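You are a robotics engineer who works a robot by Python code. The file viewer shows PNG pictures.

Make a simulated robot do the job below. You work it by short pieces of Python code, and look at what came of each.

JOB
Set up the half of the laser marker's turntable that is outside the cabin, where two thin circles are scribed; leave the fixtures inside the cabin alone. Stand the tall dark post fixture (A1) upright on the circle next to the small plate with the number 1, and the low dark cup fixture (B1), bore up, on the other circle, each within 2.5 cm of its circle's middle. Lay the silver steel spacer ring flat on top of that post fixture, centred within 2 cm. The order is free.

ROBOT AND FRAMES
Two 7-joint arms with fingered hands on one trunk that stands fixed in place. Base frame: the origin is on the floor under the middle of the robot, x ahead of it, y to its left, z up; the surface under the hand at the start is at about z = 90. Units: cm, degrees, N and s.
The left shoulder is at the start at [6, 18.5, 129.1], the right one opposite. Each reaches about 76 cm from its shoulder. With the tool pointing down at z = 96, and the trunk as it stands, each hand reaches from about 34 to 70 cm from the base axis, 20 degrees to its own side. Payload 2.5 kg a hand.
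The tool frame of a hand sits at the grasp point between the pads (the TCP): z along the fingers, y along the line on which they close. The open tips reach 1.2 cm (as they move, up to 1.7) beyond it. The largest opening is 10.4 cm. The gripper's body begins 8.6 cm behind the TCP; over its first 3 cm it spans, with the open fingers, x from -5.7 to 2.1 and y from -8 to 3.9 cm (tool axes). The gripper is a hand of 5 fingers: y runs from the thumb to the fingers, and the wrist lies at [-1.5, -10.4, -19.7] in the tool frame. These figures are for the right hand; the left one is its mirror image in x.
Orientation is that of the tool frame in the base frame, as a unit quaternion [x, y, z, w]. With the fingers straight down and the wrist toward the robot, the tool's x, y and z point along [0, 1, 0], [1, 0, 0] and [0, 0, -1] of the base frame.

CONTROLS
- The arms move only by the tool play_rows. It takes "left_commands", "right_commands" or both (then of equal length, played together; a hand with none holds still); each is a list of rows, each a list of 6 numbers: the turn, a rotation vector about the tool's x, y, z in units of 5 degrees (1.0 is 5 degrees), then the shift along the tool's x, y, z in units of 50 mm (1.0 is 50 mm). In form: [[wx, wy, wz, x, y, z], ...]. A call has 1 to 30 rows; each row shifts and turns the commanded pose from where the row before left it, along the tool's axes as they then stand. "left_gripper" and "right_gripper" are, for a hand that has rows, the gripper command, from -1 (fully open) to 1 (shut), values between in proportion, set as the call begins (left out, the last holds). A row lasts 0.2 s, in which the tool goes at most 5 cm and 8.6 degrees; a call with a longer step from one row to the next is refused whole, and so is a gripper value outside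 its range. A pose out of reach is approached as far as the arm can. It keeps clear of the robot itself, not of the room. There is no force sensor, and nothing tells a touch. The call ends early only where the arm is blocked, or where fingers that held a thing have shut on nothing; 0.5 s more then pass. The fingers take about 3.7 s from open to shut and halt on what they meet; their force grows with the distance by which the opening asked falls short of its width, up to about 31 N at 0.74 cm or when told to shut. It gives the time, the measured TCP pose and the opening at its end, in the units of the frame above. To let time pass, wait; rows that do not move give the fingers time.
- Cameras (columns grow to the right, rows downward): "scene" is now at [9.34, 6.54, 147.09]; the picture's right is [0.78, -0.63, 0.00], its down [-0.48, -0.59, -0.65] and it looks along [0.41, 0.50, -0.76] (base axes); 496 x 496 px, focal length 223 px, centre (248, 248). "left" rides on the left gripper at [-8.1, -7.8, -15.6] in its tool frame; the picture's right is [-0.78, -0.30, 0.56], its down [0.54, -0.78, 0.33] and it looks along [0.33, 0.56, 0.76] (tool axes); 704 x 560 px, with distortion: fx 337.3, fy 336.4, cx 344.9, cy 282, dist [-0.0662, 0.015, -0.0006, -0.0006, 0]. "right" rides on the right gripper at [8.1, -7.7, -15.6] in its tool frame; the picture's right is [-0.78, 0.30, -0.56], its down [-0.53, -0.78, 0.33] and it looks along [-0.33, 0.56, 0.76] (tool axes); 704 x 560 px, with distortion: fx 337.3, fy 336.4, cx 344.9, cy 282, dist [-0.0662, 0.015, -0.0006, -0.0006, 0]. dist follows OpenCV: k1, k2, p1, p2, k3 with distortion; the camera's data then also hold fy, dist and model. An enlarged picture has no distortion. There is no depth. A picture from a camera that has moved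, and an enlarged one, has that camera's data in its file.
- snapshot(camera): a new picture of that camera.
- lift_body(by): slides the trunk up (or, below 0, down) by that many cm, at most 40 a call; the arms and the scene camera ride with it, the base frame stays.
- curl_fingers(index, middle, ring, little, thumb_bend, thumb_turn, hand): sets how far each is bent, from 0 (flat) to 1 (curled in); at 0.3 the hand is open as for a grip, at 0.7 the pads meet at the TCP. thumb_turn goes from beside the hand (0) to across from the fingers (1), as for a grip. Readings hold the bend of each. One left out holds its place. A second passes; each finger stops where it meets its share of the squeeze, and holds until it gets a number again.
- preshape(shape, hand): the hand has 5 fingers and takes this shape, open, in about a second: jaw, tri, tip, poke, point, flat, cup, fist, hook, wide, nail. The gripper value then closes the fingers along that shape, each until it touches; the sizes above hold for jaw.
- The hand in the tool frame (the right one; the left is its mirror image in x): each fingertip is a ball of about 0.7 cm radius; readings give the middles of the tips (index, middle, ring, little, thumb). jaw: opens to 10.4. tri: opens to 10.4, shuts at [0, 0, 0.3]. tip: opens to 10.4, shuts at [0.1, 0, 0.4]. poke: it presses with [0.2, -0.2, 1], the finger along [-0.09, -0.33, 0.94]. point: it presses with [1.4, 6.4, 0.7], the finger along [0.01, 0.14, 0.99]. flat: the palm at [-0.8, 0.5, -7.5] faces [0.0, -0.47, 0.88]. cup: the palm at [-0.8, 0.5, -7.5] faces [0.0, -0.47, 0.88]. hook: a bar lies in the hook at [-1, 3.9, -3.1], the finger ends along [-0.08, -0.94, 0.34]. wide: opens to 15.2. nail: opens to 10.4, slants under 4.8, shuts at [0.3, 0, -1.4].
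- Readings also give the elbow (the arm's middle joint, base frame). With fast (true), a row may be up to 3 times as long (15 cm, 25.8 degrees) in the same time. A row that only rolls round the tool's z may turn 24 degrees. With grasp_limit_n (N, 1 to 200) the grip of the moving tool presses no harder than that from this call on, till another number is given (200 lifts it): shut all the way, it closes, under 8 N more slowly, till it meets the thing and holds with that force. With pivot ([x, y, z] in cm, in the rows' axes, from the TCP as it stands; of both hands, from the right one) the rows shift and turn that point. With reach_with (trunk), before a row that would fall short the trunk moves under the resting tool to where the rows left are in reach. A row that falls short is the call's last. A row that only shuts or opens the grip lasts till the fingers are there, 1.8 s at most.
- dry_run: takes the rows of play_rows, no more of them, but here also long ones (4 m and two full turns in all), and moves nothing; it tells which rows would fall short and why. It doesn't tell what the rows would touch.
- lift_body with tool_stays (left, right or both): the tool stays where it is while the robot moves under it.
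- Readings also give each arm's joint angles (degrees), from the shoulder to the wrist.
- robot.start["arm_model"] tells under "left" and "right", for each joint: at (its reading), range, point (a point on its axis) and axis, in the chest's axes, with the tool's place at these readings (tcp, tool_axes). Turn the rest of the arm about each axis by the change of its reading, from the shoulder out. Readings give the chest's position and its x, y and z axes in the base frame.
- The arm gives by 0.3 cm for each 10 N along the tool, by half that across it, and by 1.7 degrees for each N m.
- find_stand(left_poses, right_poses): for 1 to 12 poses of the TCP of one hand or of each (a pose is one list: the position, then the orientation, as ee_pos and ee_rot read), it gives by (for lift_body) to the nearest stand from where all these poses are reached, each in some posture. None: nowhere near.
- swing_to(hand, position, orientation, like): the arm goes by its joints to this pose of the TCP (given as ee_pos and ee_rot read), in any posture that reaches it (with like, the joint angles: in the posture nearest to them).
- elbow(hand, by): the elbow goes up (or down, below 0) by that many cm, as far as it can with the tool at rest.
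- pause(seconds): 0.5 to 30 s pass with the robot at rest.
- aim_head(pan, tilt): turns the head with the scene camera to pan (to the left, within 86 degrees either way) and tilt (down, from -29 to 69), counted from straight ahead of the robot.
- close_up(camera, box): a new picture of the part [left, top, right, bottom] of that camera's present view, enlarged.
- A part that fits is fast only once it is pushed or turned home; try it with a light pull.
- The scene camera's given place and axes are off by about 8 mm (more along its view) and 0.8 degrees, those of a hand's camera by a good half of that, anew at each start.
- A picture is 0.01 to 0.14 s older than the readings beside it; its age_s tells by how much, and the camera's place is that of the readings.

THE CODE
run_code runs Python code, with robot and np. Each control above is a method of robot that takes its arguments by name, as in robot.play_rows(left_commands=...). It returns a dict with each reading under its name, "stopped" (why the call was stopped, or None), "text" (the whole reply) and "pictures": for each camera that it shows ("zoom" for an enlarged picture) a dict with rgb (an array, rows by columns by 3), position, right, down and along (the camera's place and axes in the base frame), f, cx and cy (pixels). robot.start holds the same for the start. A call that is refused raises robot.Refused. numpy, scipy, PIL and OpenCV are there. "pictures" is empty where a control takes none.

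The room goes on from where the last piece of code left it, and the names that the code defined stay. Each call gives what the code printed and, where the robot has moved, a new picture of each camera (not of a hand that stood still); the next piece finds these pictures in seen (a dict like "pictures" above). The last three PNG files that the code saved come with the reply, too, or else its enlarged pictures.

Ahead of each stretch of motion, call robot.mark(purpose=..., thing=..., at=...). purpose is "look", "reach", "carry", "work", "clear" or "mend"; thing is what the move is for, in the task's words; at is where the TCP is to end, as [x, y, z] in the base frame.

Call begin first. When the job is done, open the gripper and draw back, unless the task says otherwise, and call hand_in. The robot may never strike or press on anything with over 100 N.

Request:
begin()

```text
The code runs in /workdir/runs/start0.
time: 0.0
left_ee_pos: [36.95, 38.18, 123.66]
left_ee_rot: [0.707, 0.707, 0.0, 0.001]
left_opening: 10.37
left_shape: jaw
left_bend: [0.3, 0.3, 0.3, 0.3, 0.3, 0.97]
left_fingertips: [[-0.54, 5.82, 0.28], [1.16, 5.9, 0.38], [2.77, 6.01, 0.01], [4.38, 5.73, -1.91], [0.02, -5.9, 0.21]]
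left_joint angles: [0.2, 81.3, 39.9, 112.6, 84.7, -95.2, 17.0]
left_elbow: [7.65, 45.58, 126.2]
right_ee_pos: [43.76, 6.86, 120.87]
right_ee_rot: [0.707, 0.707, 0.0, 0.0]
right_opening: 10.36
right_shape: jaw
right_bend: [0.3, 0.3, 0.3, 0.3, 0.3, 0.97]
right_fingertips: [[0.68, 5.86, 0.29], [-1.12, 5.88, 0.39], [-2.79, 5.87, -0.03], [-4.31, 5.65, -1.84], [-0.02, -5.93, 0.23]]
right_joint angles: [109.0, 8.6, -86.1, 97.3, -107.5, 93.4, -92.3]
right_elbow: [31.34, -20.7, 137.77]
trunk travel left (down, up): [-68.6, 25.4]
chest position: [-0.04, -0.02, 129.06]
chest axes: [[1.0, -0.0002, 0.0], [0.0002, 1.0, 0.0], [0.0, 0.0, 1.0]]
head pan, tilt: [50.8, 49.4]
at 0 s; pictures: scene, right, left
```

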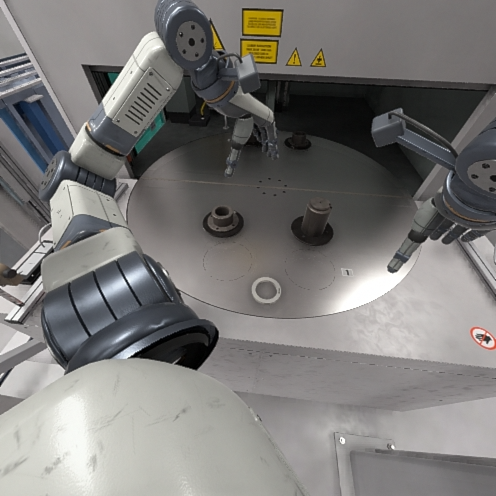

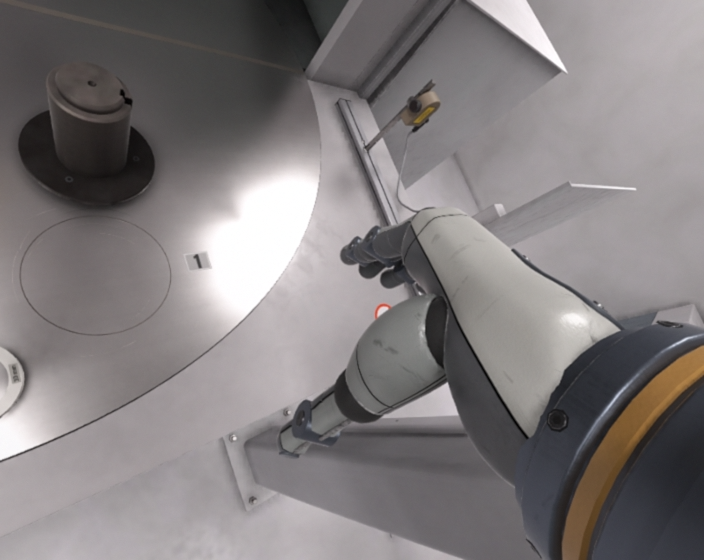

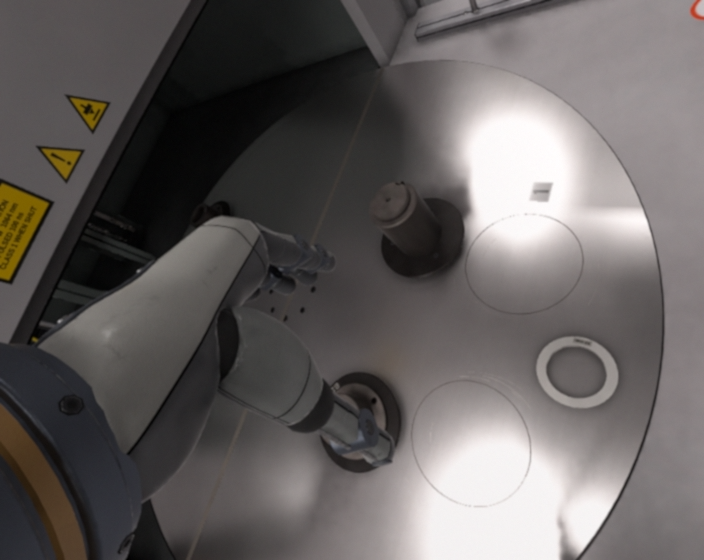

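```python
import numpy as np, cv2
from PIL import Image
S=robot.start
print(S.keys())
for k,p in S['pictures'].items():
    print(k,{a:(b if a!='rgb' else b.shape) for a,b in p.items()})
print(S['arm_model'])
z1=robot.close_up(camera='scene',box=[190,180,370,330])
print(z1['text'])
print({a:(b if a!='rgb' else b.shape) for a,b in z1['pictures']['zoom'].items()})
```

```text
dict_keys(['stopped', 'text', 'time', 'left_ee_pos', 'left_ee_rot', 'left_opening', 'left_shape', 'left_bend', 'left_fingertips', 'left_joint angles', 'left_elbow', 'right_ee_pos', 'right_ee_rot', 'right_opening', 'right_shape', 'right_bend', 'right_fingertips', 'right_joint angles', 'right_elbow', 'trunk travel left (down, up)', 'chest position', 'chest axes', 'head pan, tilt', 'pictures', 'arm_model'])
scene {'position': array([  9.34,   6.54, 147.09]), 'right': array([ 0.775 , -0.6319,  0.    ]), 'down': array([-0.4795, -0.5881, -0.6513]), 'along': array([ 0.4116,  0.5048, -0.7588]), 'f': 222.7, 'cx': 248.0, 'cy': 248.0, 'age_s': 0.046, 'rgb': (496, 496, 3)}
right {'position': array([ 36.  ,  14.99, 136.31]), 'right': array([ 0.296 , -0.7772,  0.5554]), 'down': array([-0.7781, -0.5333, -0.3317]), 'along': array([ 0.5541, -0.334 , -0.7626]), 'f': 337.3, 'cx': 344.9, 'cy': 282.0, 'fy': 336.4, 'dist': array([-0.0662,  0.015 , -0.0006, -0.0006,  0.    ]), 'model': 'radial', 'age_s': 0.035, 'rgb': (560, 704, 3)}
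left {'position': array([ 29.2 ,  29.95, 139.25]), 'right': array([-0.2978, -0.7759, -0.5563]), 'down': array([-0.7763,  0.5359, -0.3319]), 'along': array([ 0.5556,  0.333 , -0.7619]), 'f': 337.3, 'cx': 344.9, 'cy': 282.0, 'fy': 336.4, 'dist': array([-0.0662,  0.015 , -0.0006, -0.0006,  0.    ]), 'model': 'radial', 'age_s': 0.04, 'rgb': (560, 704, 3)}
{'left': {'at': [0.17, 81.34, 39.95, 112.64, 84.66, -95.23, 16.99], 'range': [[-66.0, 170.0], [-23.0, 147.0], [-147.0, 147.0], [2.0, 144.0], [-164.0, 164.0], [-115.0, 115.0], [-172.0, 172.0]], 'point': [[6.0, 12.62, 0.0], [6.0, 18.5, 0.0], [6.0, 26.51, -1.22], [7.54, 45.39, -2.79], [14.0, 44.86, 2.8], [26.48, 39.71, 14.22], [29.79, 39.71, 9.82]], 'axis': [[0.0, -1.0, 0.0], [1.0, 0.0, 0.003], [-0.0004, -0.9886, 0.1506], [0.6444, -0.1154, -0.756], [-0.7056, 0.2914, -0.6459], [-0.2336, -0.9562, -0.1762], [-0.6018, -0.0001, 0.7986]], 'slides': [False, False, False, False, False, False, False], 'tcp': [36.92, 38.21, -5.51], 'tool_axes': [[0.0003, 1.0, 0.0004], [1.0, -0.0003, 0.0], [0.0, 0.0004, -1.0]]}, 'right': {'at': [109.03, 8.56, -86.07, 97.29, -107.47, 93.37, -92.31], 'range': [[-66.0, 170.0], [-23.0, 147.0], [-147.0, 147.0], [2.0, 144.0], [-164.0, 164.0], [-115.0, 115.0], [-172.0, 172.0]], 'point': [[6.0, -12.62, 0.0], [6.0, -18.5, 0.0], [13.57, -19.71, 2.61], [31.47, -20.55, 8.93], [33.35, -12.29, 10.2], [33.32, 5.34, 11.46], [36.63, 5.34, 7.07]], 'axis': [[0.0, -1.0, 0.0], [0.3261, 0.0, -0.9453], [0.9348, -0.1488, 0.3225], [-0.335, -0.0678, 0.9398], [-0.0015, 0.9974, 0.0715], [-0.7982, 0.0419, -0.6009], [0.6014, -0.0007, -0.7989]], 'slides': [False, False, False, False, False, False, False], 'tcp': [43.76, 6.83, -8.27], 'tool_axes': [[0.0017, 1.0, 0.0003], [1.0, -0.0017, -0.0005], [-0.0005, 0.0003, -1.0]]}}
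2.76 times; it has an f, cx and cy of its own
{'position': array([  9.34,   6.54, 147.09]), 'right': array([ 0.775 , -0.6319,  0.    ]), 'down': array([-0.4795, -0.5881, -0.6513]), 'along': array([ 0.4116,  0.5048, -0.7588]), 'f': 613.7, 'cx': 159.8, 'cy': 228.7, 'age_s': 0.046, 'rgb': (496, 496, 3)}
at 0 s; pictures: 002_zoom.png
```

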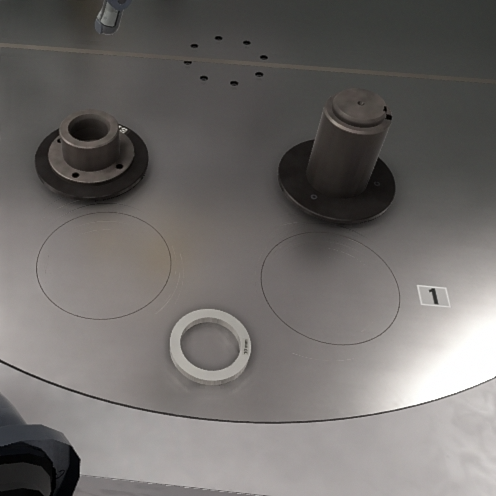

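```python
Z={}
def cu(name,cam,box):
    r=robot.close_up(camera=cam,box=box); Z[name]=r['pictures']['zoom']; return Z[name]
cu('s_post','scene',[280,188,345,253]); cu('s_cup','scene',[193,190,253,250]); cu('s_ring','scene',[238,262,294,318])
for k in Z: print(k,Z[k]['rgb'].shape,Z[k]['f'],Z[k]['cx'],Z[k]['cy'])
```

```text
s_post (496, 496, 3) 1699.4 -244.2 457.8
s_cup (496, 496, 3) 1841.0 454.7 479.5
s_ring (496, 496, 3) 1972.5 88.6 -124.0
at 0 s; pictures: 003_zoom.png, 004_zoom.png, 005_zoom.png
```

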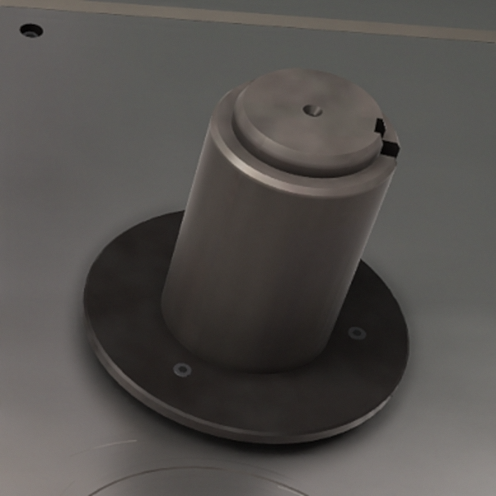

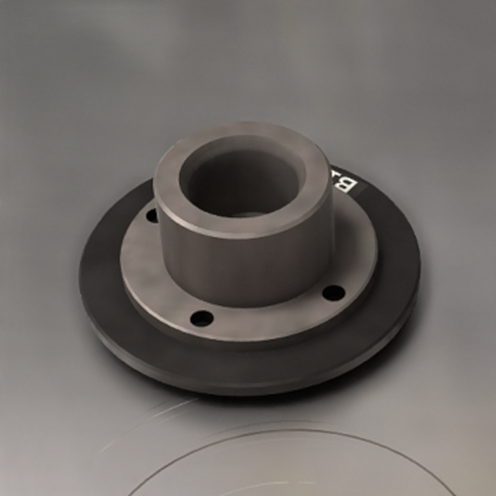

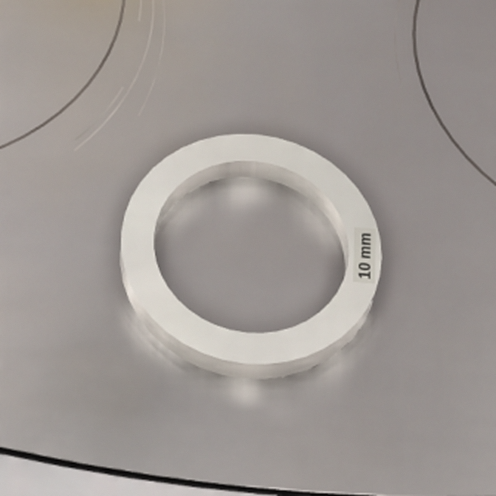

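```python
cu('r_post','right',[0,45,180,225]); cu('l_post','left',[355,165,480,290]); cu('l_ring','left',[520,315,636,431])
for k in Z: print(k,Z[k]['rgb'].shape,Z[k]['f'],Z[k]['cx'],Z[k]['cy'],Z[k]['right'],Z[k]['along'])
```

```text
s_post (496, 496, 3) 1699.4 -244.2 457.8 [ 0.775  -0.6319  0.    ] [ 0.4116  0.5048 -0.7588]
s_cup (496, 496, 3) 1841.0 454.7 479.5 [ 0.775  -0.6319  0.    ] [ 0.4116  0.5048 -0.7588]
s_ring (496, 496, 3) 1972.5 88.6 -124.0 [ 0.775  -0.6319  0.    ] [ 0.4116  0.5048 -0.7588]
r_post (563, 704, 3) 967.0 1116.1 729.5 [ 0.296  -0.7772  0.5554] [ 0.5541 -0.334  -0.7626]
l_post (563, 704, 3) 1489.7 25.7 527.2 [-0.2978 -0.7759 -0.5563] [ 0.5556  0.333  -0.7619]
l_ring (563, 704, 3) 1526.8 -749.5 -153.1 [-0.2978 -0.7759 -0.5563] [ 0.5556  0.333  -0.7619]
at 0 s; pictures: 006_zoom.png, 007_zoom.png, 008_zoom.png
```

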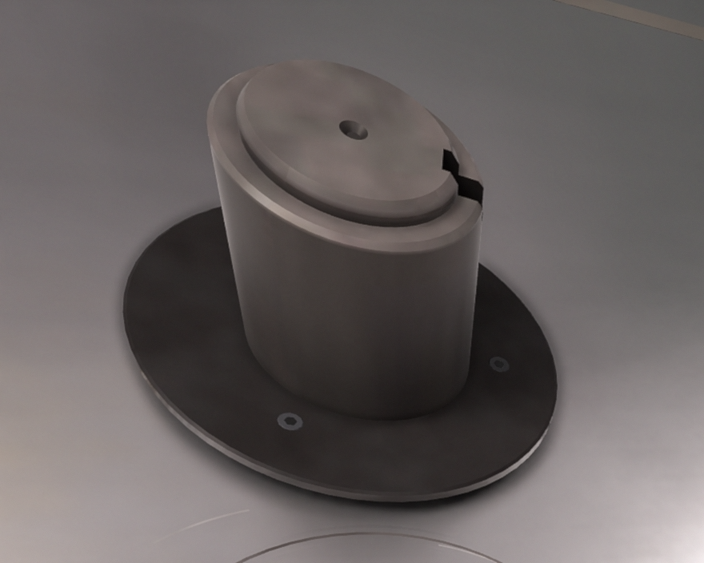

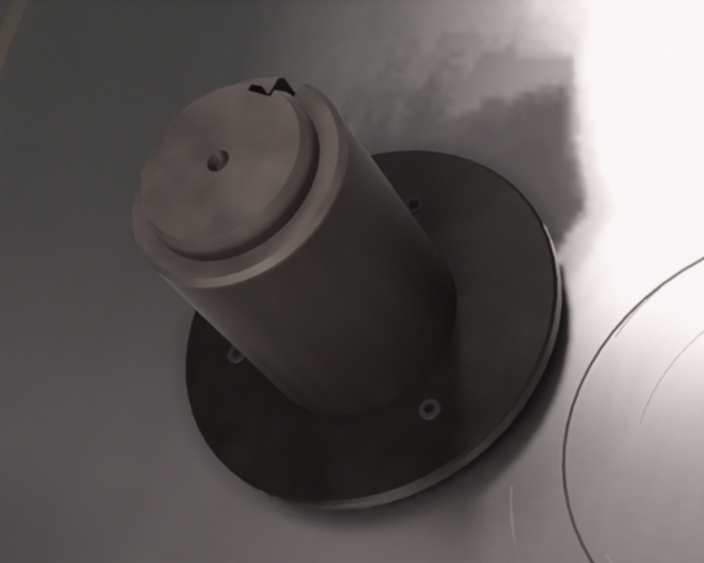

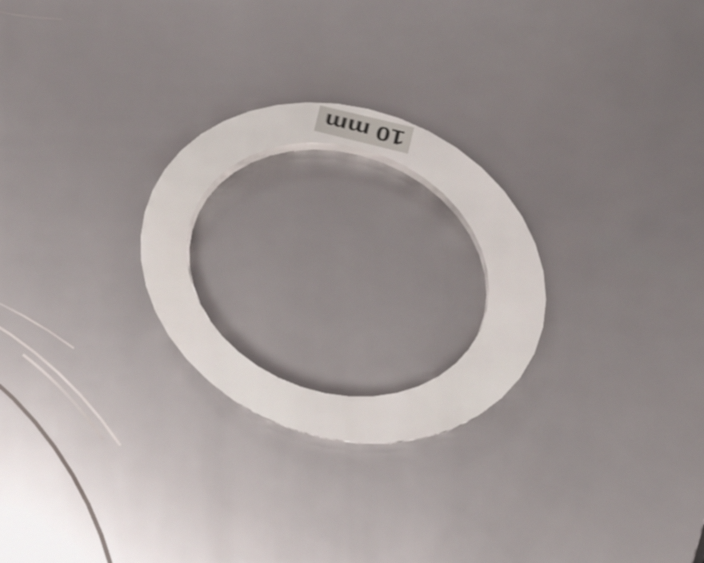

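```python
from scipy.spatial.transform import Rotation as Rot
from scipy.optimize import least_squares
def ray(p,u,v):
    fx=p['f']; fy=p.get('fy',fx)
    if 'dist' in p and p['dist'] is not None:
        K=np.array([[fx,0,p['cx']],[0,fy,p['cy']],[0,0,1]])
        x,y=cv2.undistortPoints(np.array([[[u,v]]],float),K,np.array(p['dist'],float))[0,0]
    else:
        x=(u-p['cx'])/fx; y=(v-p['cy'])/fy
    d=x*np.array(p['right'])+y*np.array(p['down'])+np.array(p['along'])
    return np.array(p['position'],float),d/np.linalg.norm(d)
def proj(p,P):
    P=np.atleast_2d(P)-p['position']
    c=np.stack([P@p['right'],P@p['down'],P@p['along']],1)
    fx=p['f']; fy=p.get('fy',fx)
    K=np.array([[fx,0,p['cx']],[0,fy,p['cy']],[0,0,1]])
    d=np.array(p.get('dist',np.zeros(5)),float)
    return cv2.projectPoints(c,np.zeros(3),np.zeros(3),K,d)[0][:,0]
def onz(p,u,v,z):
    o,d=ray(p,u,v); return o+d*(z-o[2])/d[2]
def tri(obs):
    A=np.zeros((3,3));b=np.zeros(3);rs=[]
    for p,u,v in obs:
        o,d=ray(p,u,v);M=np.eye(3)-np.outer(d,d);A+=M;b+=M@o;rs.append((o,M))
    X=np.linalg.solve(A,b)
    return X.round(2),[round(float(np.linalg.norm(M@(X-o))),2) for o,M in rs]
P0=S['pictures']
print('post top',tri([(Z['s_post'],312,110),(Z['r_post'],353,129),(Z['l_post'],217,160)]))
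print('post top hands',tri([(Z['r_post'],353,129),(Z['l_post'],217,160)]))
print('screw1',tri([(Z['s_post'],182,370),(Z['r_post'],290,421),(Z['l_post'],429,409)]))
print('screw1 h',tri([(Z['r_post'],290,421),(Z['l_post'],429,409)]))
print('screw2',tri([(Z['s_post'],357,332),(Z['r_post'],499,364),(Z['l_post'],414,204)]))
print('screw2 h',tri([(Z['r_post'],499,364),(Z['l_post'],414,204)]))
print('plate',tri([(z1['pictures']['zoom'],434,296),(P0['right'],198.5,261),(P0['left'],541,192)]))
print('plate h',tri([(P0['right'],198.5,261),(P0['left'],541,192)]))
print('ring label',tri([(Z['s_ring'],365,255),(Z['l_ring'],364,129)]))
cu('l_circ1','left',[455,175,605,325]); cu('l_circ2','left',[310,360,550,520]); cu('r_circ1','right',[0,195,230,360])
```

```text
post top (array([ 61.66,  34.74, 104.51]), [0.42, 0.23, 0.26])
post top hands (array([ 61.87,  34.61, 104.45]), [0.11, 0.11])
screw1 (array([56.99, 34.38, 92.84]), [0.55, 0.21, 0.35])
screw1 h (array([57.05, 34.11, 93.13]), [0.07, 0.07])
screw2 (array([64.51, 30.92, 93.23]), [0.48, 0.19, 0.31])
screw2 h (array([64.56, 30.73, 93.47]), [0.07, 0.07])
plate (array([57.33, 16.92, 91.22]), [0.5, 0.29, 0.27])
plate h (array([57.31, 16.81, 91.7 ]), [0.1, 0.1])
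ring label (array([36.27, 25.11, 92.3 ]), [0.45, 0.45])
at 0 s; pictures: 009_zoom.png, 010_zoom.png, 011_zoom.png
```

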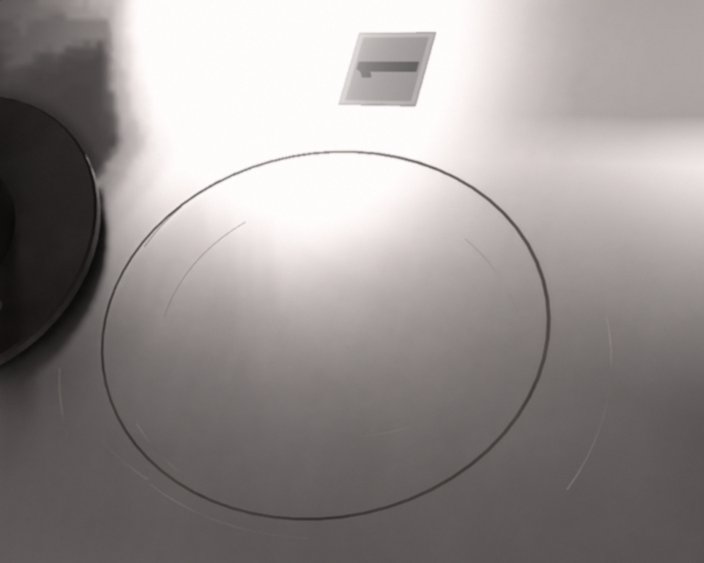

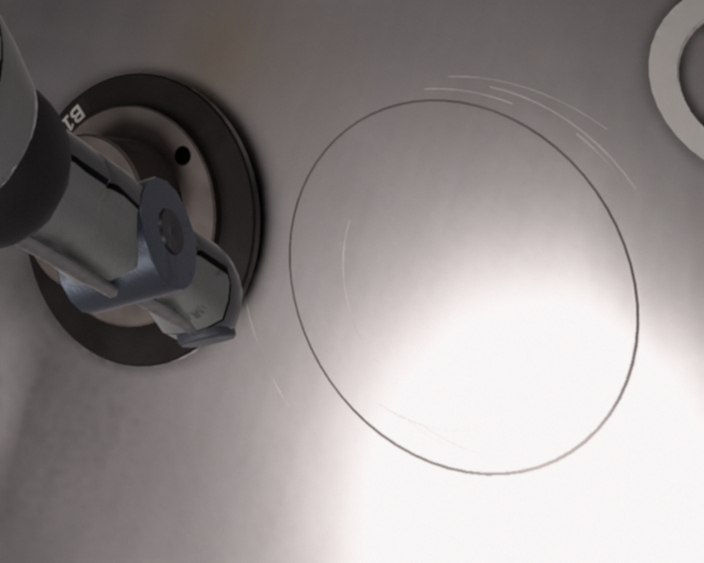

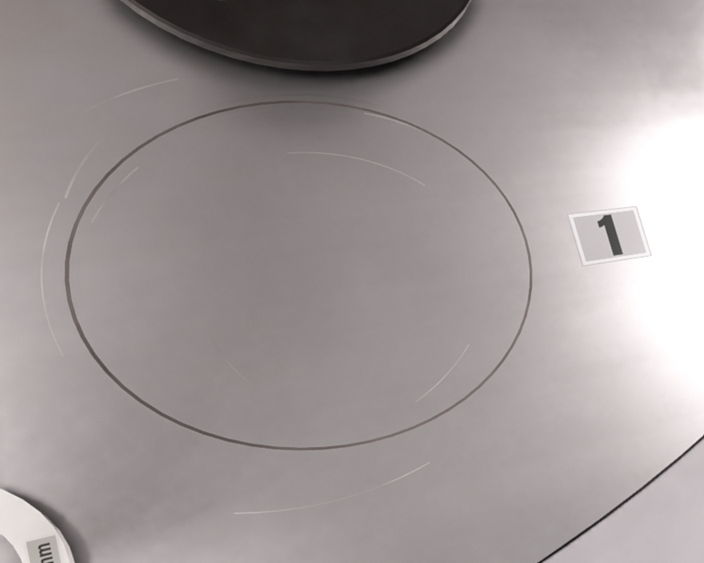

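```python
Z['s_all']=z1['pictures']['zoom']
def fitc(p,pts,z):
    X=np.array([onz(p,u,v,z)[:2] for u,v in pts])
    r=least_squares(lambda a:np.linalg.norm(X-a[:2],axis=1)-a[2],[*X.mean(0),4])
    return r.x.round(2),np.abs(r.fun).max().round(2)
C={
'c1':[('s_all',[(261,278),(325,232),(400,296),(340,345),(280,320),(380,255)]),('l_circ1',[(102,347),(343,152),(549,320),(308,519),(150,477),(500,212),(145,243),(490,450)]),('r_circ1',[(67,272),(298,101),(531,277),(302,449)])],
'c2':[('s_all',[(37,268),(105,212),(171,263),(102,319)]),('l_circ2',[(290,262),(436,100),(638,315),(493,474)])],
'ring_o':[('s_ring',[(121,243),(244,134),(381,252),(255,364)]),('l_ring',[(141,247),(312,102),(546,298),(365,443)])],
'ring_i':[('s_ring',[(154,240),(245,160),(347,250),(255,333)]),('l_ring',[(190,255),(320,142),(488,285),(358,396)])],
'post_base':[('s_post',[(84,295),(150,218),(409,350),(283,436),(120,369)]),('r_post',[(124,305),(190,217),(556,385),(400,495),(200,426)]),('l_post',[(186,372),(415,151),(557,275),(322,502)])],
'post_top':[('s_post',[(237,108),(300,68),(381,122),(320,161)]),('r_post',[(243,97),(300,60),(393,201),(454,160)]),('l_post',[(141,193),(240,83),(301,135),(195,248)])],
'post_sh':[('s_post',[(211,122),(312,198),(398,150),(250,177)]),('r_post',[(207,120),(397,253),(483,200),(280,219)]),('l_post',[(133,212),(203,288),(349,143),(300,245)])],
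'cup_base':[('s_cup',[(79,262),(250,389),(421,265),(120,197),(380,192)]),('l_circ2',[(140,73),(253,215),(145,365),(32,270),(60,105)])],
}
zs={'c1':91.3,'c2':91.3,'ring_o':92.3,'ring_i':92.3,'post_base':93.1,'post_top':104.5,'post_sh':103.4,'cup_base':93.1}
for k in C:
    for n,pts in C[k]: print(k,n,fitc(Z[n],pts,zs[k]))
```

```text
c1 s_all (array([49.12, 25.42,  7.65]), np.float64(0.08))
c1 l_circ1 (array([49.76, 25.01,  7.58]), np.float64(0.29))
c1 r_circ1 (array([49.82, 24.96,  7.49]), np.float64(0.01))
c2 s_all (array([31.53, 43.82,  7.66]), np.float64(0.02))
c2 l_circ2 (array([32.28, 42.94,  7.56]), np.float64(0.0))
ring_o s_ring (array([33.35, 27.9 ,  4.1 ]), np.float64(0.01))
ring_o l_ring (array([34.17, 27.36,  4.07]), np.float64(0.01))
ring_i s_ring (array([33.35, 27.91,  3.07]), np.float64(0.03))
ring_i l_ring (array([34.17, 27.32,  3.02]), np.float64(0.02))
post_base s_post (array([61.22, 35.13,  7.24]), np.float64(0.15))
post_base r_post (array([61.8 , 34.67,  7.09]), np.float64(0.09))
post_base l_post (array([61.94, 34.66,  7.13]), np.float64(0.04))
post_top s_post (array([61.06, 34.99,  2.9 ]), np.float64(0.08))
post_top r_post (array([61.67, 34.46,  2.72]), np.float64(0.01))
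post_top l_post (array([61.79, 34.66,  2.82]), np.float64(0.06))
post_sh s_post (array([61.01, 34.83,  3.7 ]), np.float64(0.07))
post_sh r_post (array([61.51, 34.39,  3.66]), np.float64(0.01))
post_sh l_post (array([61.84, 34.57,  3.76]), np.float64(0.03))
cup_base s_cup (array([39.44, 57.49,  7.37]), np.float64(0.1))
cup_base l_circ2 (array([40.57, 56.67,  7.22]), np.float64(0.15))
at 0 s; pictures: none, as the robot has not moved
```

```python
import copy
C['cup_top']=[('s_cup',[(153,182),(245,121),(332,176),(245,238),(185,225),(305,222)])]
C['cup_neck']=[('s_cup',[(163,257),(250,308),(334,252),(200,296),(300,295)])]
C['cup_fl']=[('s_cup',[(120,245),(248,341),(378,245),(160,312),(340,311)])]
C['c1'][1]=('l_circ1',[(102,347),(343,152),(549,320),(308,519)])
PT={'ptop':[('s_post',312,110),('r_post',353,129),('l_post',217,160)],
's1':[('s_post',182,370),('r_post',290,421),('l_post',429,409)],
's2':[('s_post',357,332),('r_post',499,364),('l_post',414,204)],
'pl1':[('s_all',417,285),('r_circ1',568,214),('l_circ1',338,104)],
'pl2':[('s_all',447,286),('r_circ1',637,206),('l_circ1',359,32)],
'pl3':[('s_all',451,308),('r_circ1',651,255),('l_circ1',437,32)],
'pl4':[('s_all',420,306),('r_circ1',583,266),('l_circ1',416,106)],
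'rl':[('s_ring',365,255),('l_ring',364,129)],
'ch':[('s_cup',334,293),('l_circ2',182,156)],
}
def adj(p,c):
    q=dict(p);R=Rot.from_rotvec(np.radians(c[3:])).as_matrix()
    q['position']=p['position']+c[:3]
    for a in('right','down','along'): q[a]=R@p[a]
    return q
ck=['c1','c2','ring_o','ring_i','post_base','post_top','post_sh','cup_base']; pk=list(PT)
x0=[0]*18
for k in ck:
    a,_=fitc(Z[C[k][0][0]],C[k][0][1],zs[k]); x0+=[a[0],a[1],zs[k],a[2]]
for k in pk: x0+=list(tri([(Z[n],u,v) for n,u,v in PT[k]])[0])
ci={'s':0,'l':6,'r':12}
def res(x):
    r=[]
    cam=lambda n:adj(Z[n],x[ci[n[0]]:ci[n[0]]+6])
    r+=list(x[0:3]/0.6)+list(x[3:6]/0.5)+list(x[6:9]/0.3)+list(x[9:12]/0.3)+list(x[12:15]/0.3)+list(x[15:18]/0.3)
    for i,k in enumerate(ck):
        a=x[18+4*i:22+4*i]
        for n,pts in C[k]:
            c=cam(n)
            for u,v in pts: r.append((np.linalg.norm(onz(c,u,v,a[2])[:2]-a[:2])-a[3])/0.1)
    o=18+4*len(ck)
    for i,k in enumerate(pk):
        X=x[o+3*i:o+3*i+3]
        for n,u,v in PT[k]:
            oo,d=ray(cam(n),u,v); r+=list(np.cross(d,X-oo)/0.06)
        if k.startswith('pl'): r.append((X[2]-x[20]-0.05)/0.05)
    r.append((x[20]-x[24])/0.02); r.append((x[28]-x[20]-1)/0.1); r.append((x[28]-x[32])/0.02)
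    return np.array(r)
sol=least_squares(res,np.array(x0,float),loss='soft_l1');x=sol.x
print(x[:18].reshape(3,6).round(2))
for i,k in enumerate(ck): print(k,x[18+4*i:22+4*i].round(2))
o=18+4*len(ck)
for i,k in enumerate(pk): print(k,x[o+3*i:o+3*i+3].round(2))
CS=x[:6].copy()
sc=adj(Z['s_cup'],CS)
for k in('cup_top','cup_neck','cup_fl'):
    for z in np.arange(93.5,99.5,0.5): print(k,z,fitc(sc,C[k][0][1],z))
```

```text
[[ 0.53  0.11 -0.37 -0.81 -0.33  0.07]
 [ 0.    0.08 -0.1  -0.18  0.06  0.25]
 [-0.11 -0.11  0.22 -0.13 -0.02 -0.29]]
c1 [50.04 24.84 90.71  7.64]
c2 [32.23 43.02 90.71  7.62]
ring_o [34.19 27.28 91.73  4.1 ]
ring_i [34.18 27.27 91.73  3.06]
post_base [62.48 34.82 92.11  7.27]
post_top [ 62.65  34.94 103.36   2.89]
post_sh [ 62.53  34.82 102.33   3.81]
cup_base [40.7  57.52 91.45  7.43]
ptop [ 62.56  34.85 103.63]
s1 [57.59 34.28 92.08]
s2 [65.44 30.85 92.23]
pl1 [57.62 18.71 90.75]
pl2 [59.95 16.42 90.77]
pl3 [57.97 14.52 90.76]
pl4 [55.65 16.81 90.74]
rl [36.71 24.74 91.75]
ch [41.66 52.64 92.85]
cup_top 93.5 (array([42.51, 60.32,  3.91]), np.float64(0.09))
cup_top 94.0 (array([42.21, 59.82,  3.88]), np.float64(0.09))
cup_top 94.5 (array([41.9 , 59.31,  3.84]), np.float64(0.09))
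cup_top 95.0 (array([41.59, 58.81,  3.8 ]), np.float64(0.09))
cup_top 95.5 (array([41.29, 58.31,  3.77]), np.float64(0.09))
cup_top 96.0 (array([40.98, 57.8 ,  3.73]), np.float64(0.09))
cup_top 96.5 (array([40.67, 57.3 ,  3.69]), np.float64(0.08))
cup_top 97.0 (array([40.37, 56.79,  3.66]), np.float64(0.08))
cup_top 97.5 (array([40.06, 56.29,  3.62]), np.float64(0.08))
cup_top 98.0 (array([39.75, 55.78,  3.58]), np.float64(0.08))
cup_top 98.5 (array([39.45, 55.28,  3.55]), np.float64(0.08))
cup_top 99.0 (array([39.14, 54.78,  3.51]), np.float64(0.08))
cup_neck 93.5 (array([40.16, 56.5 ,  3.61]), np.float64(0.11))
cup_neck 94.0 (array([39.88, 56.03,  3.58]), np.float64(0.11))
cup_neck 94.5 (array([39.59, 55.57,  3.54]), np.float64(0.11))
cup_neck 95.0 (array([39.31, 55.1 ,  3.51]), np.float64(0.11))
cup_neck 95.5 (array([39.02, 54.63,  3.48]), np.float64(0.1))
cup_neck 96.0 (array([38.74, 54.16,  3.44]), np.float64(0.1))
cup_neck 96.5 (array([38.45, 53.69,  3.41]), np.float64(0.1))
cup_neck 97.0 (array([38.17, 53.22,  3.37]), np.float64(0.1))
cup_neck 97.5 (array([37.88, 52.76,  3.34]), np.float64(0.1))
cup_neck 98.0 (array([37.6 , 52.29,  3.31]), np.float64(0.1))
cup_neck 98.5 (array([37.31, 51.82,  3.27]), np.float64(0.1))
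cup_neck 99.0 (array([37.03, 51.35,  3.24]), np.float64(0.1))
cup_fl 93.5 (array([40.2 , 56.49,  5.43]), np.float64(0.2))
cup_fl 94.0 (array([39.91, 56.02,  5.38]), np.float64(0.2))
cup_fl 94.5 (array([39.63, 55.55,  5.33]), np.float64(0.2))
cup_fl 95.0 (array([39.34, 55.08,  5.28]), np.float64(0.2))
cup_fl 95.5 (array([39.06, 54.62,  5.23]), np.float64(0.19))
cup_fl 96.0 (array([38.77, 54.15,  5.18]), np.float64(0.19))
cup_fl 96.5 (array([38.49, 53.68,  5.12]), np.float64(0.19))
cup_fl 97.0 (array([38.2 , 53.21,  5.07]), np.float64(0.19))
cup_fl 97.5 (array([37.92, 52.74,  5.02]), np.float64(0.19))
cup_fl 98.0 (array([37.63, 52.27,  4.97]), np.float64(0.18))
cup_fl 98.5 (array([37.35, 51.81,  4.92]), np.float64(0.18))
cup_fl 99.0 (array([37.06, 51.34,  4.87]), np.float64(0.18))
at 0 s; pictures: none, as the robot has not moved
```

```python
s0=adj(P0['scene'],CS); l0=adj(P0['left'],x[6:12]); r0=adj(P0['right'],x[12:18])
print('sign1',tri([(s0,294.5,59),(l0,62,161)]),'sign2',tri([(s0,318.5,60),(l0,89,111)]))
print('pillar foot',tri([(l0,385,67),(r0,305,72)]),onz(s0,411,199,90.5))
sa=adj(Z['s_all'],CS)
print('centre',onz(sa,226,61,90.7),'line',onz(sa,0,45,90.7),onz(sa,495,80,90.7))
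def Ryaw(yaw,tilt=0):
    # fingers down, tool y along azimuth yaw; tilt>0 leans the fingers forward (toward +y)
    R0=np.array([[0,1,0],[1,0,0],[0,0,-1.]]).T
    return Rot.from_euler('z',yaw,degrees=True)*Rot.from_matrix(R0)*Rot.from_euler('x',-tilt,degrees=True)
CMD={'p':np.array(S['left_ee_pos'],float),'R':Rot.from_quat(S['left_ee_rot'])}
def rows_from(poses,p,R):
    out=[]
    for q,Q in poses:
        w=(R.inv()*Q).as_rotvec(degrees=True)/5; t=R.inv().apply(np.array(q)-p)/5
        out.append([float(a) for a in (*w,*t)]); p=np.array(q,float);R=Q
    return out
def path(way,Rend=None,v=3.0,blend=4.0,p=None,R=None,rot_by=1.0,nmin=2):
    p=CMD['p'] if p is None else np.array(p,float); R=CMD['R'] if R is None else R
    Rend=R if Rend is None else Rend
    W=[p]+[np.array(w,float) for w in way]; pts=[W[0]]
    for i in range(1,len(W)-1):
        a,b,c=W[i-1],W[i],W[i+1]; la=np.linalg.norm(b-a); lc=np.linalg.norm(c-b)
        A=b+(a-b)/la*min(blend,la*(0.5 if i>1 else 0.7)); B=b+(c-b)/lc*min(blend,lc*(0.5 if i<len(W)-2 else 0.7))
        for t in np.linspace(0,1,20): pts.append((1-t)**2*A+2*t*(1-t)*b+t*t*B)
    pts.append(W[-1]); pts=np.array(pts)
    s=np.r_[0,np.cumsum(np.linalg.norm(np.diff(pts,axis=0),axis=1))]; L=s[-1]
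    dR=(R.inv()*Rend).as_rotvec(); ang=np.degrees(np.linalg.norm(dR))
    n=nmin
    while True:
        w=np.minimum(1,np.minimum(np.arange(1,n+1),np.arange(n,0,-1))/2.5); f=np.cumsum(w)/w.sum()
        m=w.max()/w.sum()
        if m*L<=v and m*ang/rot_by<=6.5: break
        n+=1
    return [(np.array([np.interp(ff*L,s,pts[:,k]) for k in range(3)]),R*Rot.from_rotvec(dR*min(1,ff/rot_by))) for ff in f]
LOG=[]
def show(r):
    print('t',r['time'],'stopped',r['stopped'],'pos',r['left_ee_pos'],'cmd',CMD['p'].round(2),'rot err',(CMD['R'].inv()*Rot.from_quat(r['left_ee_rot'])).as_rotvec(degrees=True).round(2),'open',r['left_opening'])
    print(' tips',r['left_fingertips'],'bend',r['left_bend'],'\n joints',r['left_joint angles'],'elbow',r['left_elbow'],'chest',r['chest position'])
def play(poses,**kw):
    rows=rows_from(poses,CMD['p'],CMD['R'])
    r=robot.play_rows(left_commands=rows,**kw)
    CMD['p'],CMD['R']=np.array(poses[-1][0]),poses[-1][1]
    LOG.append(r); show(r); return r
def dry(poses):
    print(robot.dry_run(left_commands=rows_from(poses,CMD['p'],CMD['R']))['text'])
dry([([40.7,57.4,104],Ryaw(35)),([40.7,57.4,94.8],Ryaw(35)),([40.7,57.4,98],Ryaw(35)),([32.2,43,98],Ryaw(35)),([32.2,43,94.8],Ryaw(35)),([32.2,43,104],Ryaw(35)),
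 ([62.5,34.8,110],Ryaw(15)),([62.5,34.8,100],Ryaw(15)),([62.5,34.8,103],Ryaw(15)),([50,24.8,103],Ryaw(10)),([50,24.8,100],Ryaw(10)),([50,24.8,108],Ryaw(10)),([34.2,27.3,106],Ryaw(10)),([34.2,27.3,92],Ryaw(10)),([34.2,27.3,107],Ryaw(10)),([50,24.8,107],Ryaw(10)),([50,24.8,104],Ryaw(10))])
```

```text
sign1 (array([ 71.24,  61.11, 133.4 ]), [0.01, 0.01]) sign2 (array([ 74.29,  55.13, 133.7 ]), [0.04, 0.04])
pillar foot (array([107.9 ,  21.57,  92.51]), [0.24, 0.24]) [109.83761226  21.76280877  90.5       ]
centre [70.02536271 63.0842646  90.7       ] line [44.5886768  88.46747005 90.7       ] [98.99129507 34.19549094 90.7       ]
left hand would fall short: row 13, 15 (row 13: joint 4 at its end (1 is at the shoulder); short by 0.6 cm and 0.0 degrees; another posture of the arm reaches the last pose; with reach_with the robot looks for a place from which the rows are in reach)
left fingertips at the last pose, as now bent (base frame): [[55.8, 25.3, 103.6], [55.6, 27.0, 103.5], [55.4, 28.7, 103.9], [54.8, 30.1, 105.8], [44.1, 23.8, 103.7]]
at 0 s; pictures: scene
```

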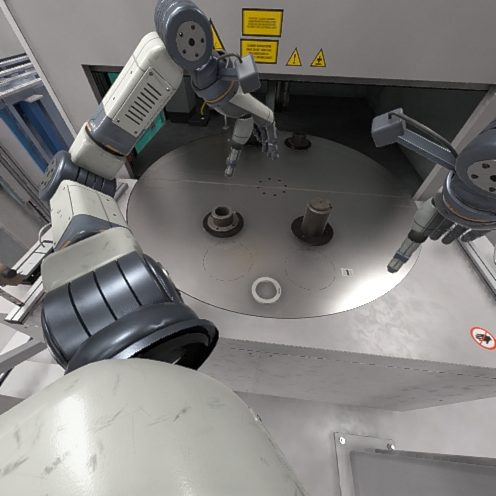

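```python
Rc=Ryaw(35); tx=Rc.apply([1,0,0])
cup=np.array([40.7,57.4,0]); g=cup-0.6*tx
robot.mark(purpose='reach',thing='low dark cup fixture (B1)',at=[float(g[0]),float(g[1]),94.9])
r=play(path([[g[0],g[1],108],[g[0],g[1],101.5]],Rc,v=3.5,blend=6,rot_by=0.85))
print(r['pictures'].keys())
```

```text
t 2.7 stopped None pos [41.0, 56.89, 101.5] cmd [ 41.04  56.91 101.5 ] rot err [-0.   -0.    0.18] open 10.37
 tips [[-0.54, 5.82, 0.28], [1.16, 5.9, 0.38], [2.77, 6.01, 0.01], [4.38, 5.73, -1.91], [0.02, -5.9, 0.21]] bend [0.3, 0.3, 0.3, 0.3, 0.3, 0.97] 
 joints [-3.4, 64.8, 18.3, 80.8, 50.2, -63.9, 20.5] elbow [7.29, 43.02, 118.08] chest [-0.04, -0.03, 129.04]
dict_keys([])
at 3 s; pictures: scene, left
```

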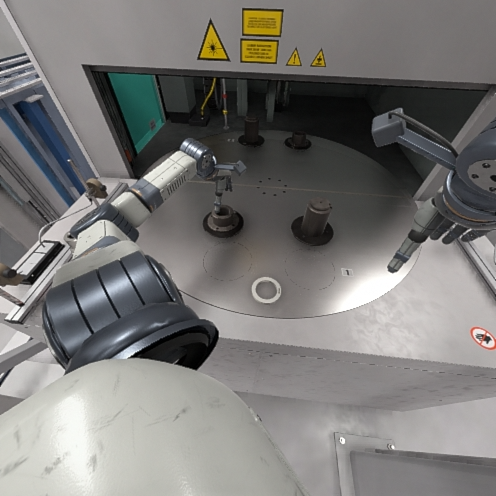

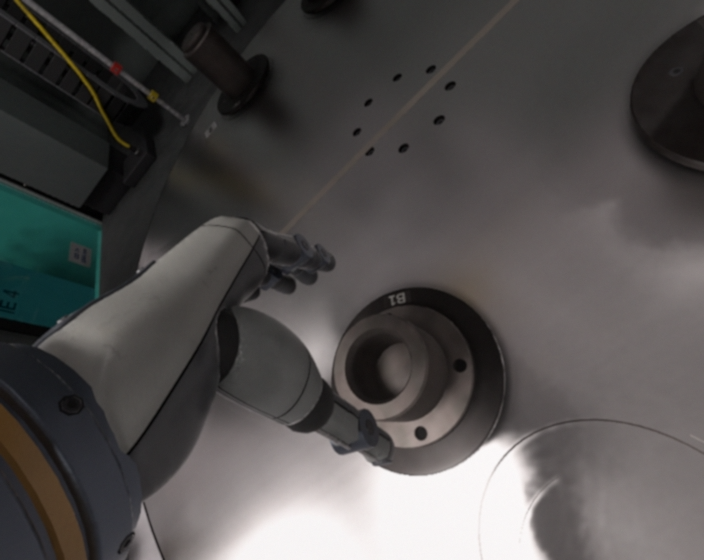

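```python
P1=dict(seen); Z['l1']=P1['left']; Z['l0']=P0['left']
cu('l1_cup','left',[300,275,560,483]); cu('l1_holes','left',[335,50,475,162]); cu('s1_hand','scene',[190,160,295,265])
```

```text
at 3 s; pictures: 016_zoom.png, 017_zoom.png, 018_zoom.png
```

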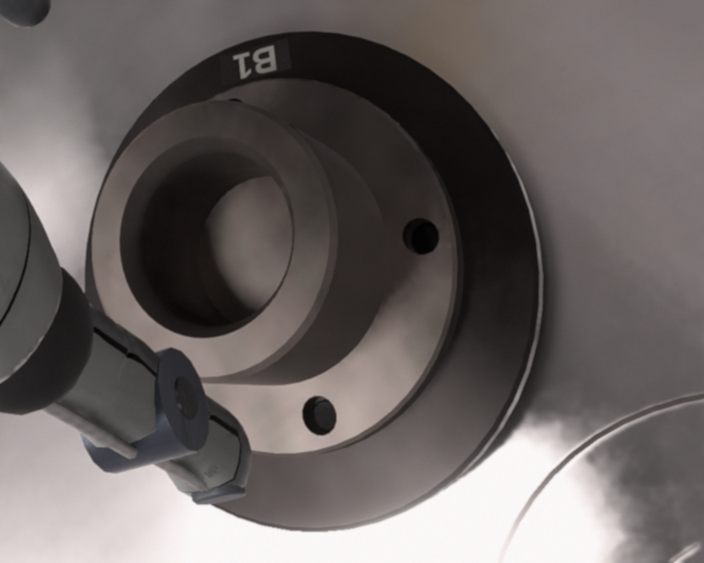

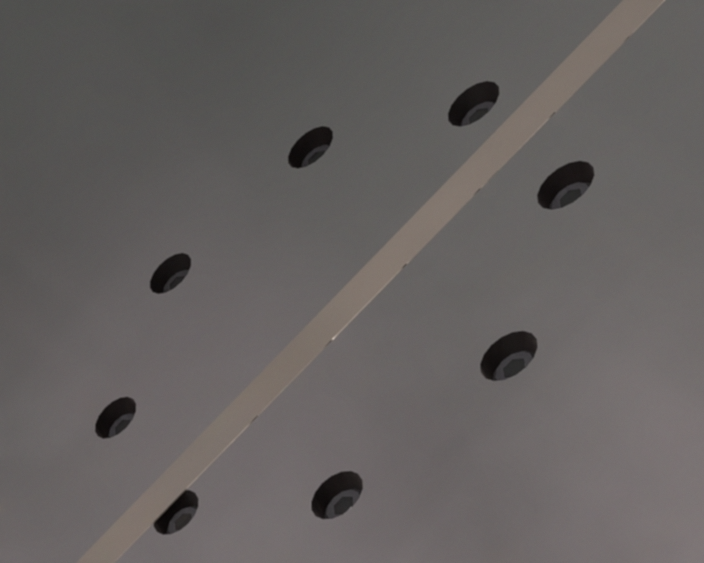

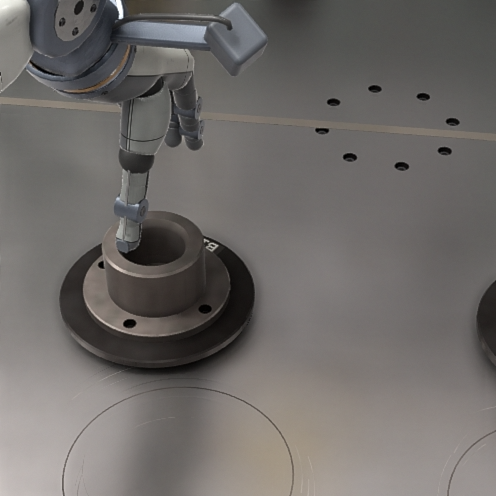

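```python
def adjm(p,c):
    M=np.stack([p['right'],p['down'],p['along']],1); q=dict(p)
    q['position']=p['position']+M@c[:3]; M2=M@Rot.from_rotvec(np.radians(c[3:])).as_matrix()
    q['right'],q['down'],q['along']=M2.T
    return q
C['cup_base']=C['cup_base'][:2]+[('l1_cup',[(297,32),(537,270),(322,529),(120,148),(470,105),(497,430)])]
C['cup_bore']=[('s_cup',[(180,180),(244,135),(305,174),(243,218)]),('l1_cup',[(120,238),(209,137),(294,235),(207,338)])]
C['cup_fl']=[('s_cup',[(120,245),(248,341),(378,245)]),('l1_cup',[(290,79),(454,265),(280,454),(400,128)])]
C['cup_top']=[('s_cup',[(153,182),(245,121),(332,176),(245,238)]),('l1_cup',[(91,240),(222,100),(337,235),(210,377)])]
zs.update(cup_bore=96.4,cup_fl=92.7,cup_top=96.3)
PT['ch']=[('s_cup',334,293),('l_circ2',182,156),('l1_cup',421,236)]
PT['ch2']=[('s_cup',202,318),('l1_cup',319,415)]
for i,(a,b) in enumerate(zip([(349.5,157),(401.5,166),(444.5,151),(452.5,121.5),(423,96.5),(375,89),(333.5,102)],[(337,495),(509,355.5),(566,185),(473.5,103.5),(310.5,147),(170.5,273),(115.5,417.5)])):
    PT['h%d'%i]=[('s1_hand',*a),('l1_holes',*b)]
def BA(ck,pk,extra=None):
    x0=[0]*18
    for k in ck:
        a,_=fitc(Z[C[k][0][0]],C[k][0][1],zs[k]); x0+=[a[0],a[1],zs[k],a[2]]
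    for k in pk: x0+=list(tri([(Z[n],u,v) for n,u,v in PT[k]])[0])
    o=18+4*len(ck)
    def un(x):
        D={k:x[18+4*i:22+4*i] for i,k in enumerate(ck)}; D.update({k:x[o+3*i:o+3*i+3] for i,k in enumerate(pk)}); return D
    def res(x):
        r=[];D=un(x);cc={}
        def cam(n):
            if n not in cc: cc[n]=adjm(Z[n],x[ci[n[0]]:ci[n[0]]+6])
            return cc[n]
        r+=list(x[0:3]/[.5,.5,.8])+list(x[3:6]/0.5)+list(x[6:9]/[.3,.3,.45])+list(x[9:12]/0.3)+list(x[12:15]/[.3,.3,.45])+list(x[15:18]/0.3)
        for k in ck:
            a=D[k]
            for n,pts in C[k]:
                for u,v in pts: r.append((np.linalg.norm(onz(cam(n),u,v,a[2])[:2]-a[:2])-a[3])/0.1)
        for k in pk:
            X=D[k]
            for n,u,v in PT[k]:
                oo,d=ray(cam(n),u,v); r+=list(np.cross(d,X-oo)/0.07)
            if k[:2]=='pl' or k[0]=='h': r.append((X[2]-D['c1'][2]-0.02)/0.05)
        r+=[(D['c1'][2]-D['c2'][2])/0.02,(D['ring_o'][2]-D['c1'][2]-1)/0.1,(D['ring_o'][2]-D['ring_i'][2])/0.02]
        for k in('cup_bore','cup_fl','cup_top'): r+=list((D[k][:2]-D['cup_base'][:2])/0.05)
        for k in('post_top','post_sh','ptop'): r+=list((D[k][:2]-D['post_base'][:2])/0.05)
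        if extra: r+=extra(D)
        return np.array(r)
    sol=least_squares(res,np.array(x0,float),loss='soft_l1',max_nfev=40)
    sd=np.sqrt(np.diag(np.linalg.inv(sol.jac.T@sol.jac)))
    print('cost',sol.cost,len(sol.fun)); print(sol.x[:18].reshape(3,6).round(2))
    D=un(sol.x);E=un(sd)
    for k in D: print(k,D[k].round(2),E[k].round(2))
    return sol.x[:18].reshape(3,6),D
CAL,D=BA(['c1','c2','ring_o','ring_i','post_base','post_top','post_sh','cup_base','cup_bore','cup_fl','cup_top'],list(PT))
```

```text
cost 25.149424289368685 285
[[ 0.49  0.39 -0.13 -0.52  0.32 -0.78]
 [ 0.13  0.02 -0.07 -0.41  0.17 -0.48]
 [ 0.35  0.28 -0.15 -0.17  0.34 -0.09]]
c1 [50.15 24.59 89.9   7.76] [0.26 0.23 0.4  0.05]
c2 [31.95 42.97 89.9   7.75] [0.18 0.21 0.4  0.06]
ring_o [34.03 26.98 90.93  4.18] [0.21 0.19 0.4  0.04]
ring_i [34.03 26.98 90.93  3.11] [0.21 0.19 0.4  0.04]
post_base [62.83 34.84 91.19  7.4 ] [0.3  0.28 0.43 0.06]
post_top [ 62.82  34.87 102.85   2.92] [0.3  0.29 0.38 0.05]
post_sh [ 62.83  34.83 101.67   3.86] [0.3  0.28 0.38 0.05]
cup_base [40.36 57.53 90.88  7.5 ] [0.19 0.21 0.38 0.05]
cup_bore [40.36 57.51 95.94  2.65] [0.2  0.21 0.36 0.04]
cup_fl [40.35 57.53 91.76  5.59] [0.19 0.21 0.37 0.06]
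cup_top [40.38 57.52 95.82  3.74] [0.2  0.21 0.36 0.05]
ptop [ 62.83  34.84 103.03] [0.3  0.28 0.38]
s1 [57.79 34.22 91.25] [0.3  0.27 0.45]
s2 [65.79 30.78 91.39] [0.36 0.29 0.46]
pl1 [57.9  18.39 89.91] [0.3  0.26 0.4 ]
pl2 [60.29 16.07 89.94] [0.32 0.27 0.41]
pl3 [58.28 14.13 89.92] [0.31 0.27 0.41]
pl4 [55.91 16.44 89.91] [0.3  0.26 0.4 ]
rl [36.61 24.41 90.97] [0.23 0.2  0.44]
ch [41.55 52.9  91.93] [0.2  0.22 0.39]
ch2 [36.28 55.09 91.96] [0.18 0.21 0.38]
h0 [64.46 62.34 89.92] [0.34 0.33 0.4 ]
h1 [67.23 58.54 89.92] [0.36 0.32 0.4 ]
h2 [71.83 57.79 89.92] [0.39 0.34 0.4 ]
h3 [75.62 60.57 89.92] [0.42 0.36 0.4 ]
h4 [76.3  65.18 89.92] [0.44 0.39 0.4 ]
h5 [73.54 68.95 89.92] [0.43 0.4  0.4 ]
h6 [68.94 69.71 89.92] [0.39 0.39 0.4 ]
at 3 s; pictures: none, as the robot has not moved
```

```python
cup=np.array([40.37,57.5,0]); g=cup-0.6*tx
robot.mark(purpose='reach',thing='low dark cup fixture (B1)',at=[float(g[0]),float(g[1]),94.3])
r=play(path([[g[0],g[1],98.5],[g[0],g[1],94.3]],Rc,v=2.0,blend=2))
def grip(val,n=1,**kw):
    r=robot.play_rows(left_commands=[[0]*6]*n,left_gripper=val,**kw); LOG.append(r); show(r); return r
r=grip(1)
```

```text
t 4.3 stopped None pos [40.73, 57.01, 94.19] cmd [40.71 57.01 94.3 ] rot err [0.   0.   0.18] open 10.37
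 tips [[-0.54, 5.82, 0.28], [1.16, 5.9, 0.38], [2.77, 6.01, 0.01], [4.38, 5.73, -1.91], [0.02, -5.9, 0.21]] bend [0.3, 0.3, 0.3, 0.3, 0.3, 0.97] 
 joints [-2.1, 58.1, 12.8, 73.6, 46.1, -54.2, 17.7] elbow [7.24, 41.68, 115.23] chest [-0.04, -0.02, 129.04]
t 8.2 stopped None pos [40.74, 57.01, 94.22] cmd [40.71 57.01 94.3 ] rot err [0.   0.   0.18] open 0.0
 tips [[-0.61, 0.41, 0.46], [1.09, 0.37, 0.45], [2.71, 0.47, 0.07], [4.22, 4.29, -1.19], [-0.03, -0.8, 0.42]] bend [0.69, 0.71, 0.71, 0.44, 0.71, 1.0] 
 joints [-2.1, 58.1, 12.8, 73.7, 46.1, -54.2, 17.7] elbow [7.18, 41.98, 115.22] chest [-0.04, -0.02, 129.04]
at 8 s; pictures: scene, left
```

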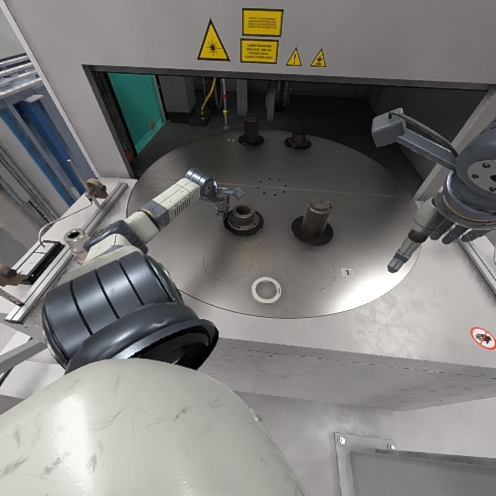

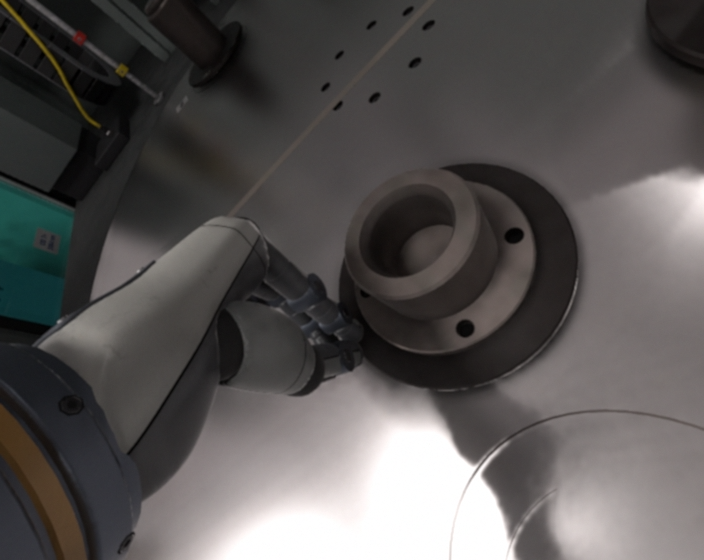

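```python
print(r['text'])
Z['l2']=seen['left']
cu('l2_cup','left',[280,150,600,406]); cu('s2_cup','scene',[200,175,275,250])
```

```text
time: 8.2
left_ee_pos: [40.74, 57.01, 94.22]
left_ee_rot: [0.463, 0.886, 0.0, 0.0]
left_opening: 0.0
left_shape: jaw
left_bend: [0.69, 0.71, 0.71, 0.44, 0.71, 1.0]
left_fingertips: [[-0.61, 0.41, 0.46], [1.09, 0.37, 0.45], [2.71, 0.47, 0.07], [4.22, 4.29, -1.19], [-0.03, -0.8, 0.42]]
left_joint angles: [-2.1, 58.1, 12.8, 73.7, 46.1, -54.2, 17.7]
left_elbow: [7.18, 41.98, 115.22]
right_ee_pos: [43.76, 6.86, 120.87]
right_ee_rot: [0.707, 0.707, 0.0, 0.0]
right_opening: 10.36
right_shape: jaw
right_bend: [0.3, 0.3, 0.3, 0.3, 0.3, 0.97]
right_fingertips: [[0.68, 5.86, 0.29], [-1.12, 5.88, 0.39], [-2.79, 5.87, -0.03], [-4.31, 5.65, -1.84], [-0.02, -5.93, 0.23]]
right_joint angles: [109.1, 8.6, -86.0, 97.3, -107.4, 93.4, -92.3]
right_elbow: [31.6, -20.49, 138.25]
left joints allow a turn about the tool's z of: [50.0, -90.0]
trunk travel left (down, up): [-68.6, 25.4]
chest position: [-0.04, -0.02, 129.04]
chest axes: [[1.0, 0.0, 0.0], [0.0, 1.0, 0.0], [0.0, 0.0, 1.0]]
head pan, tilt: [50.8, 49.4]
at 8 s; pictures: 022_zoom.png, 023_zoom.png
```

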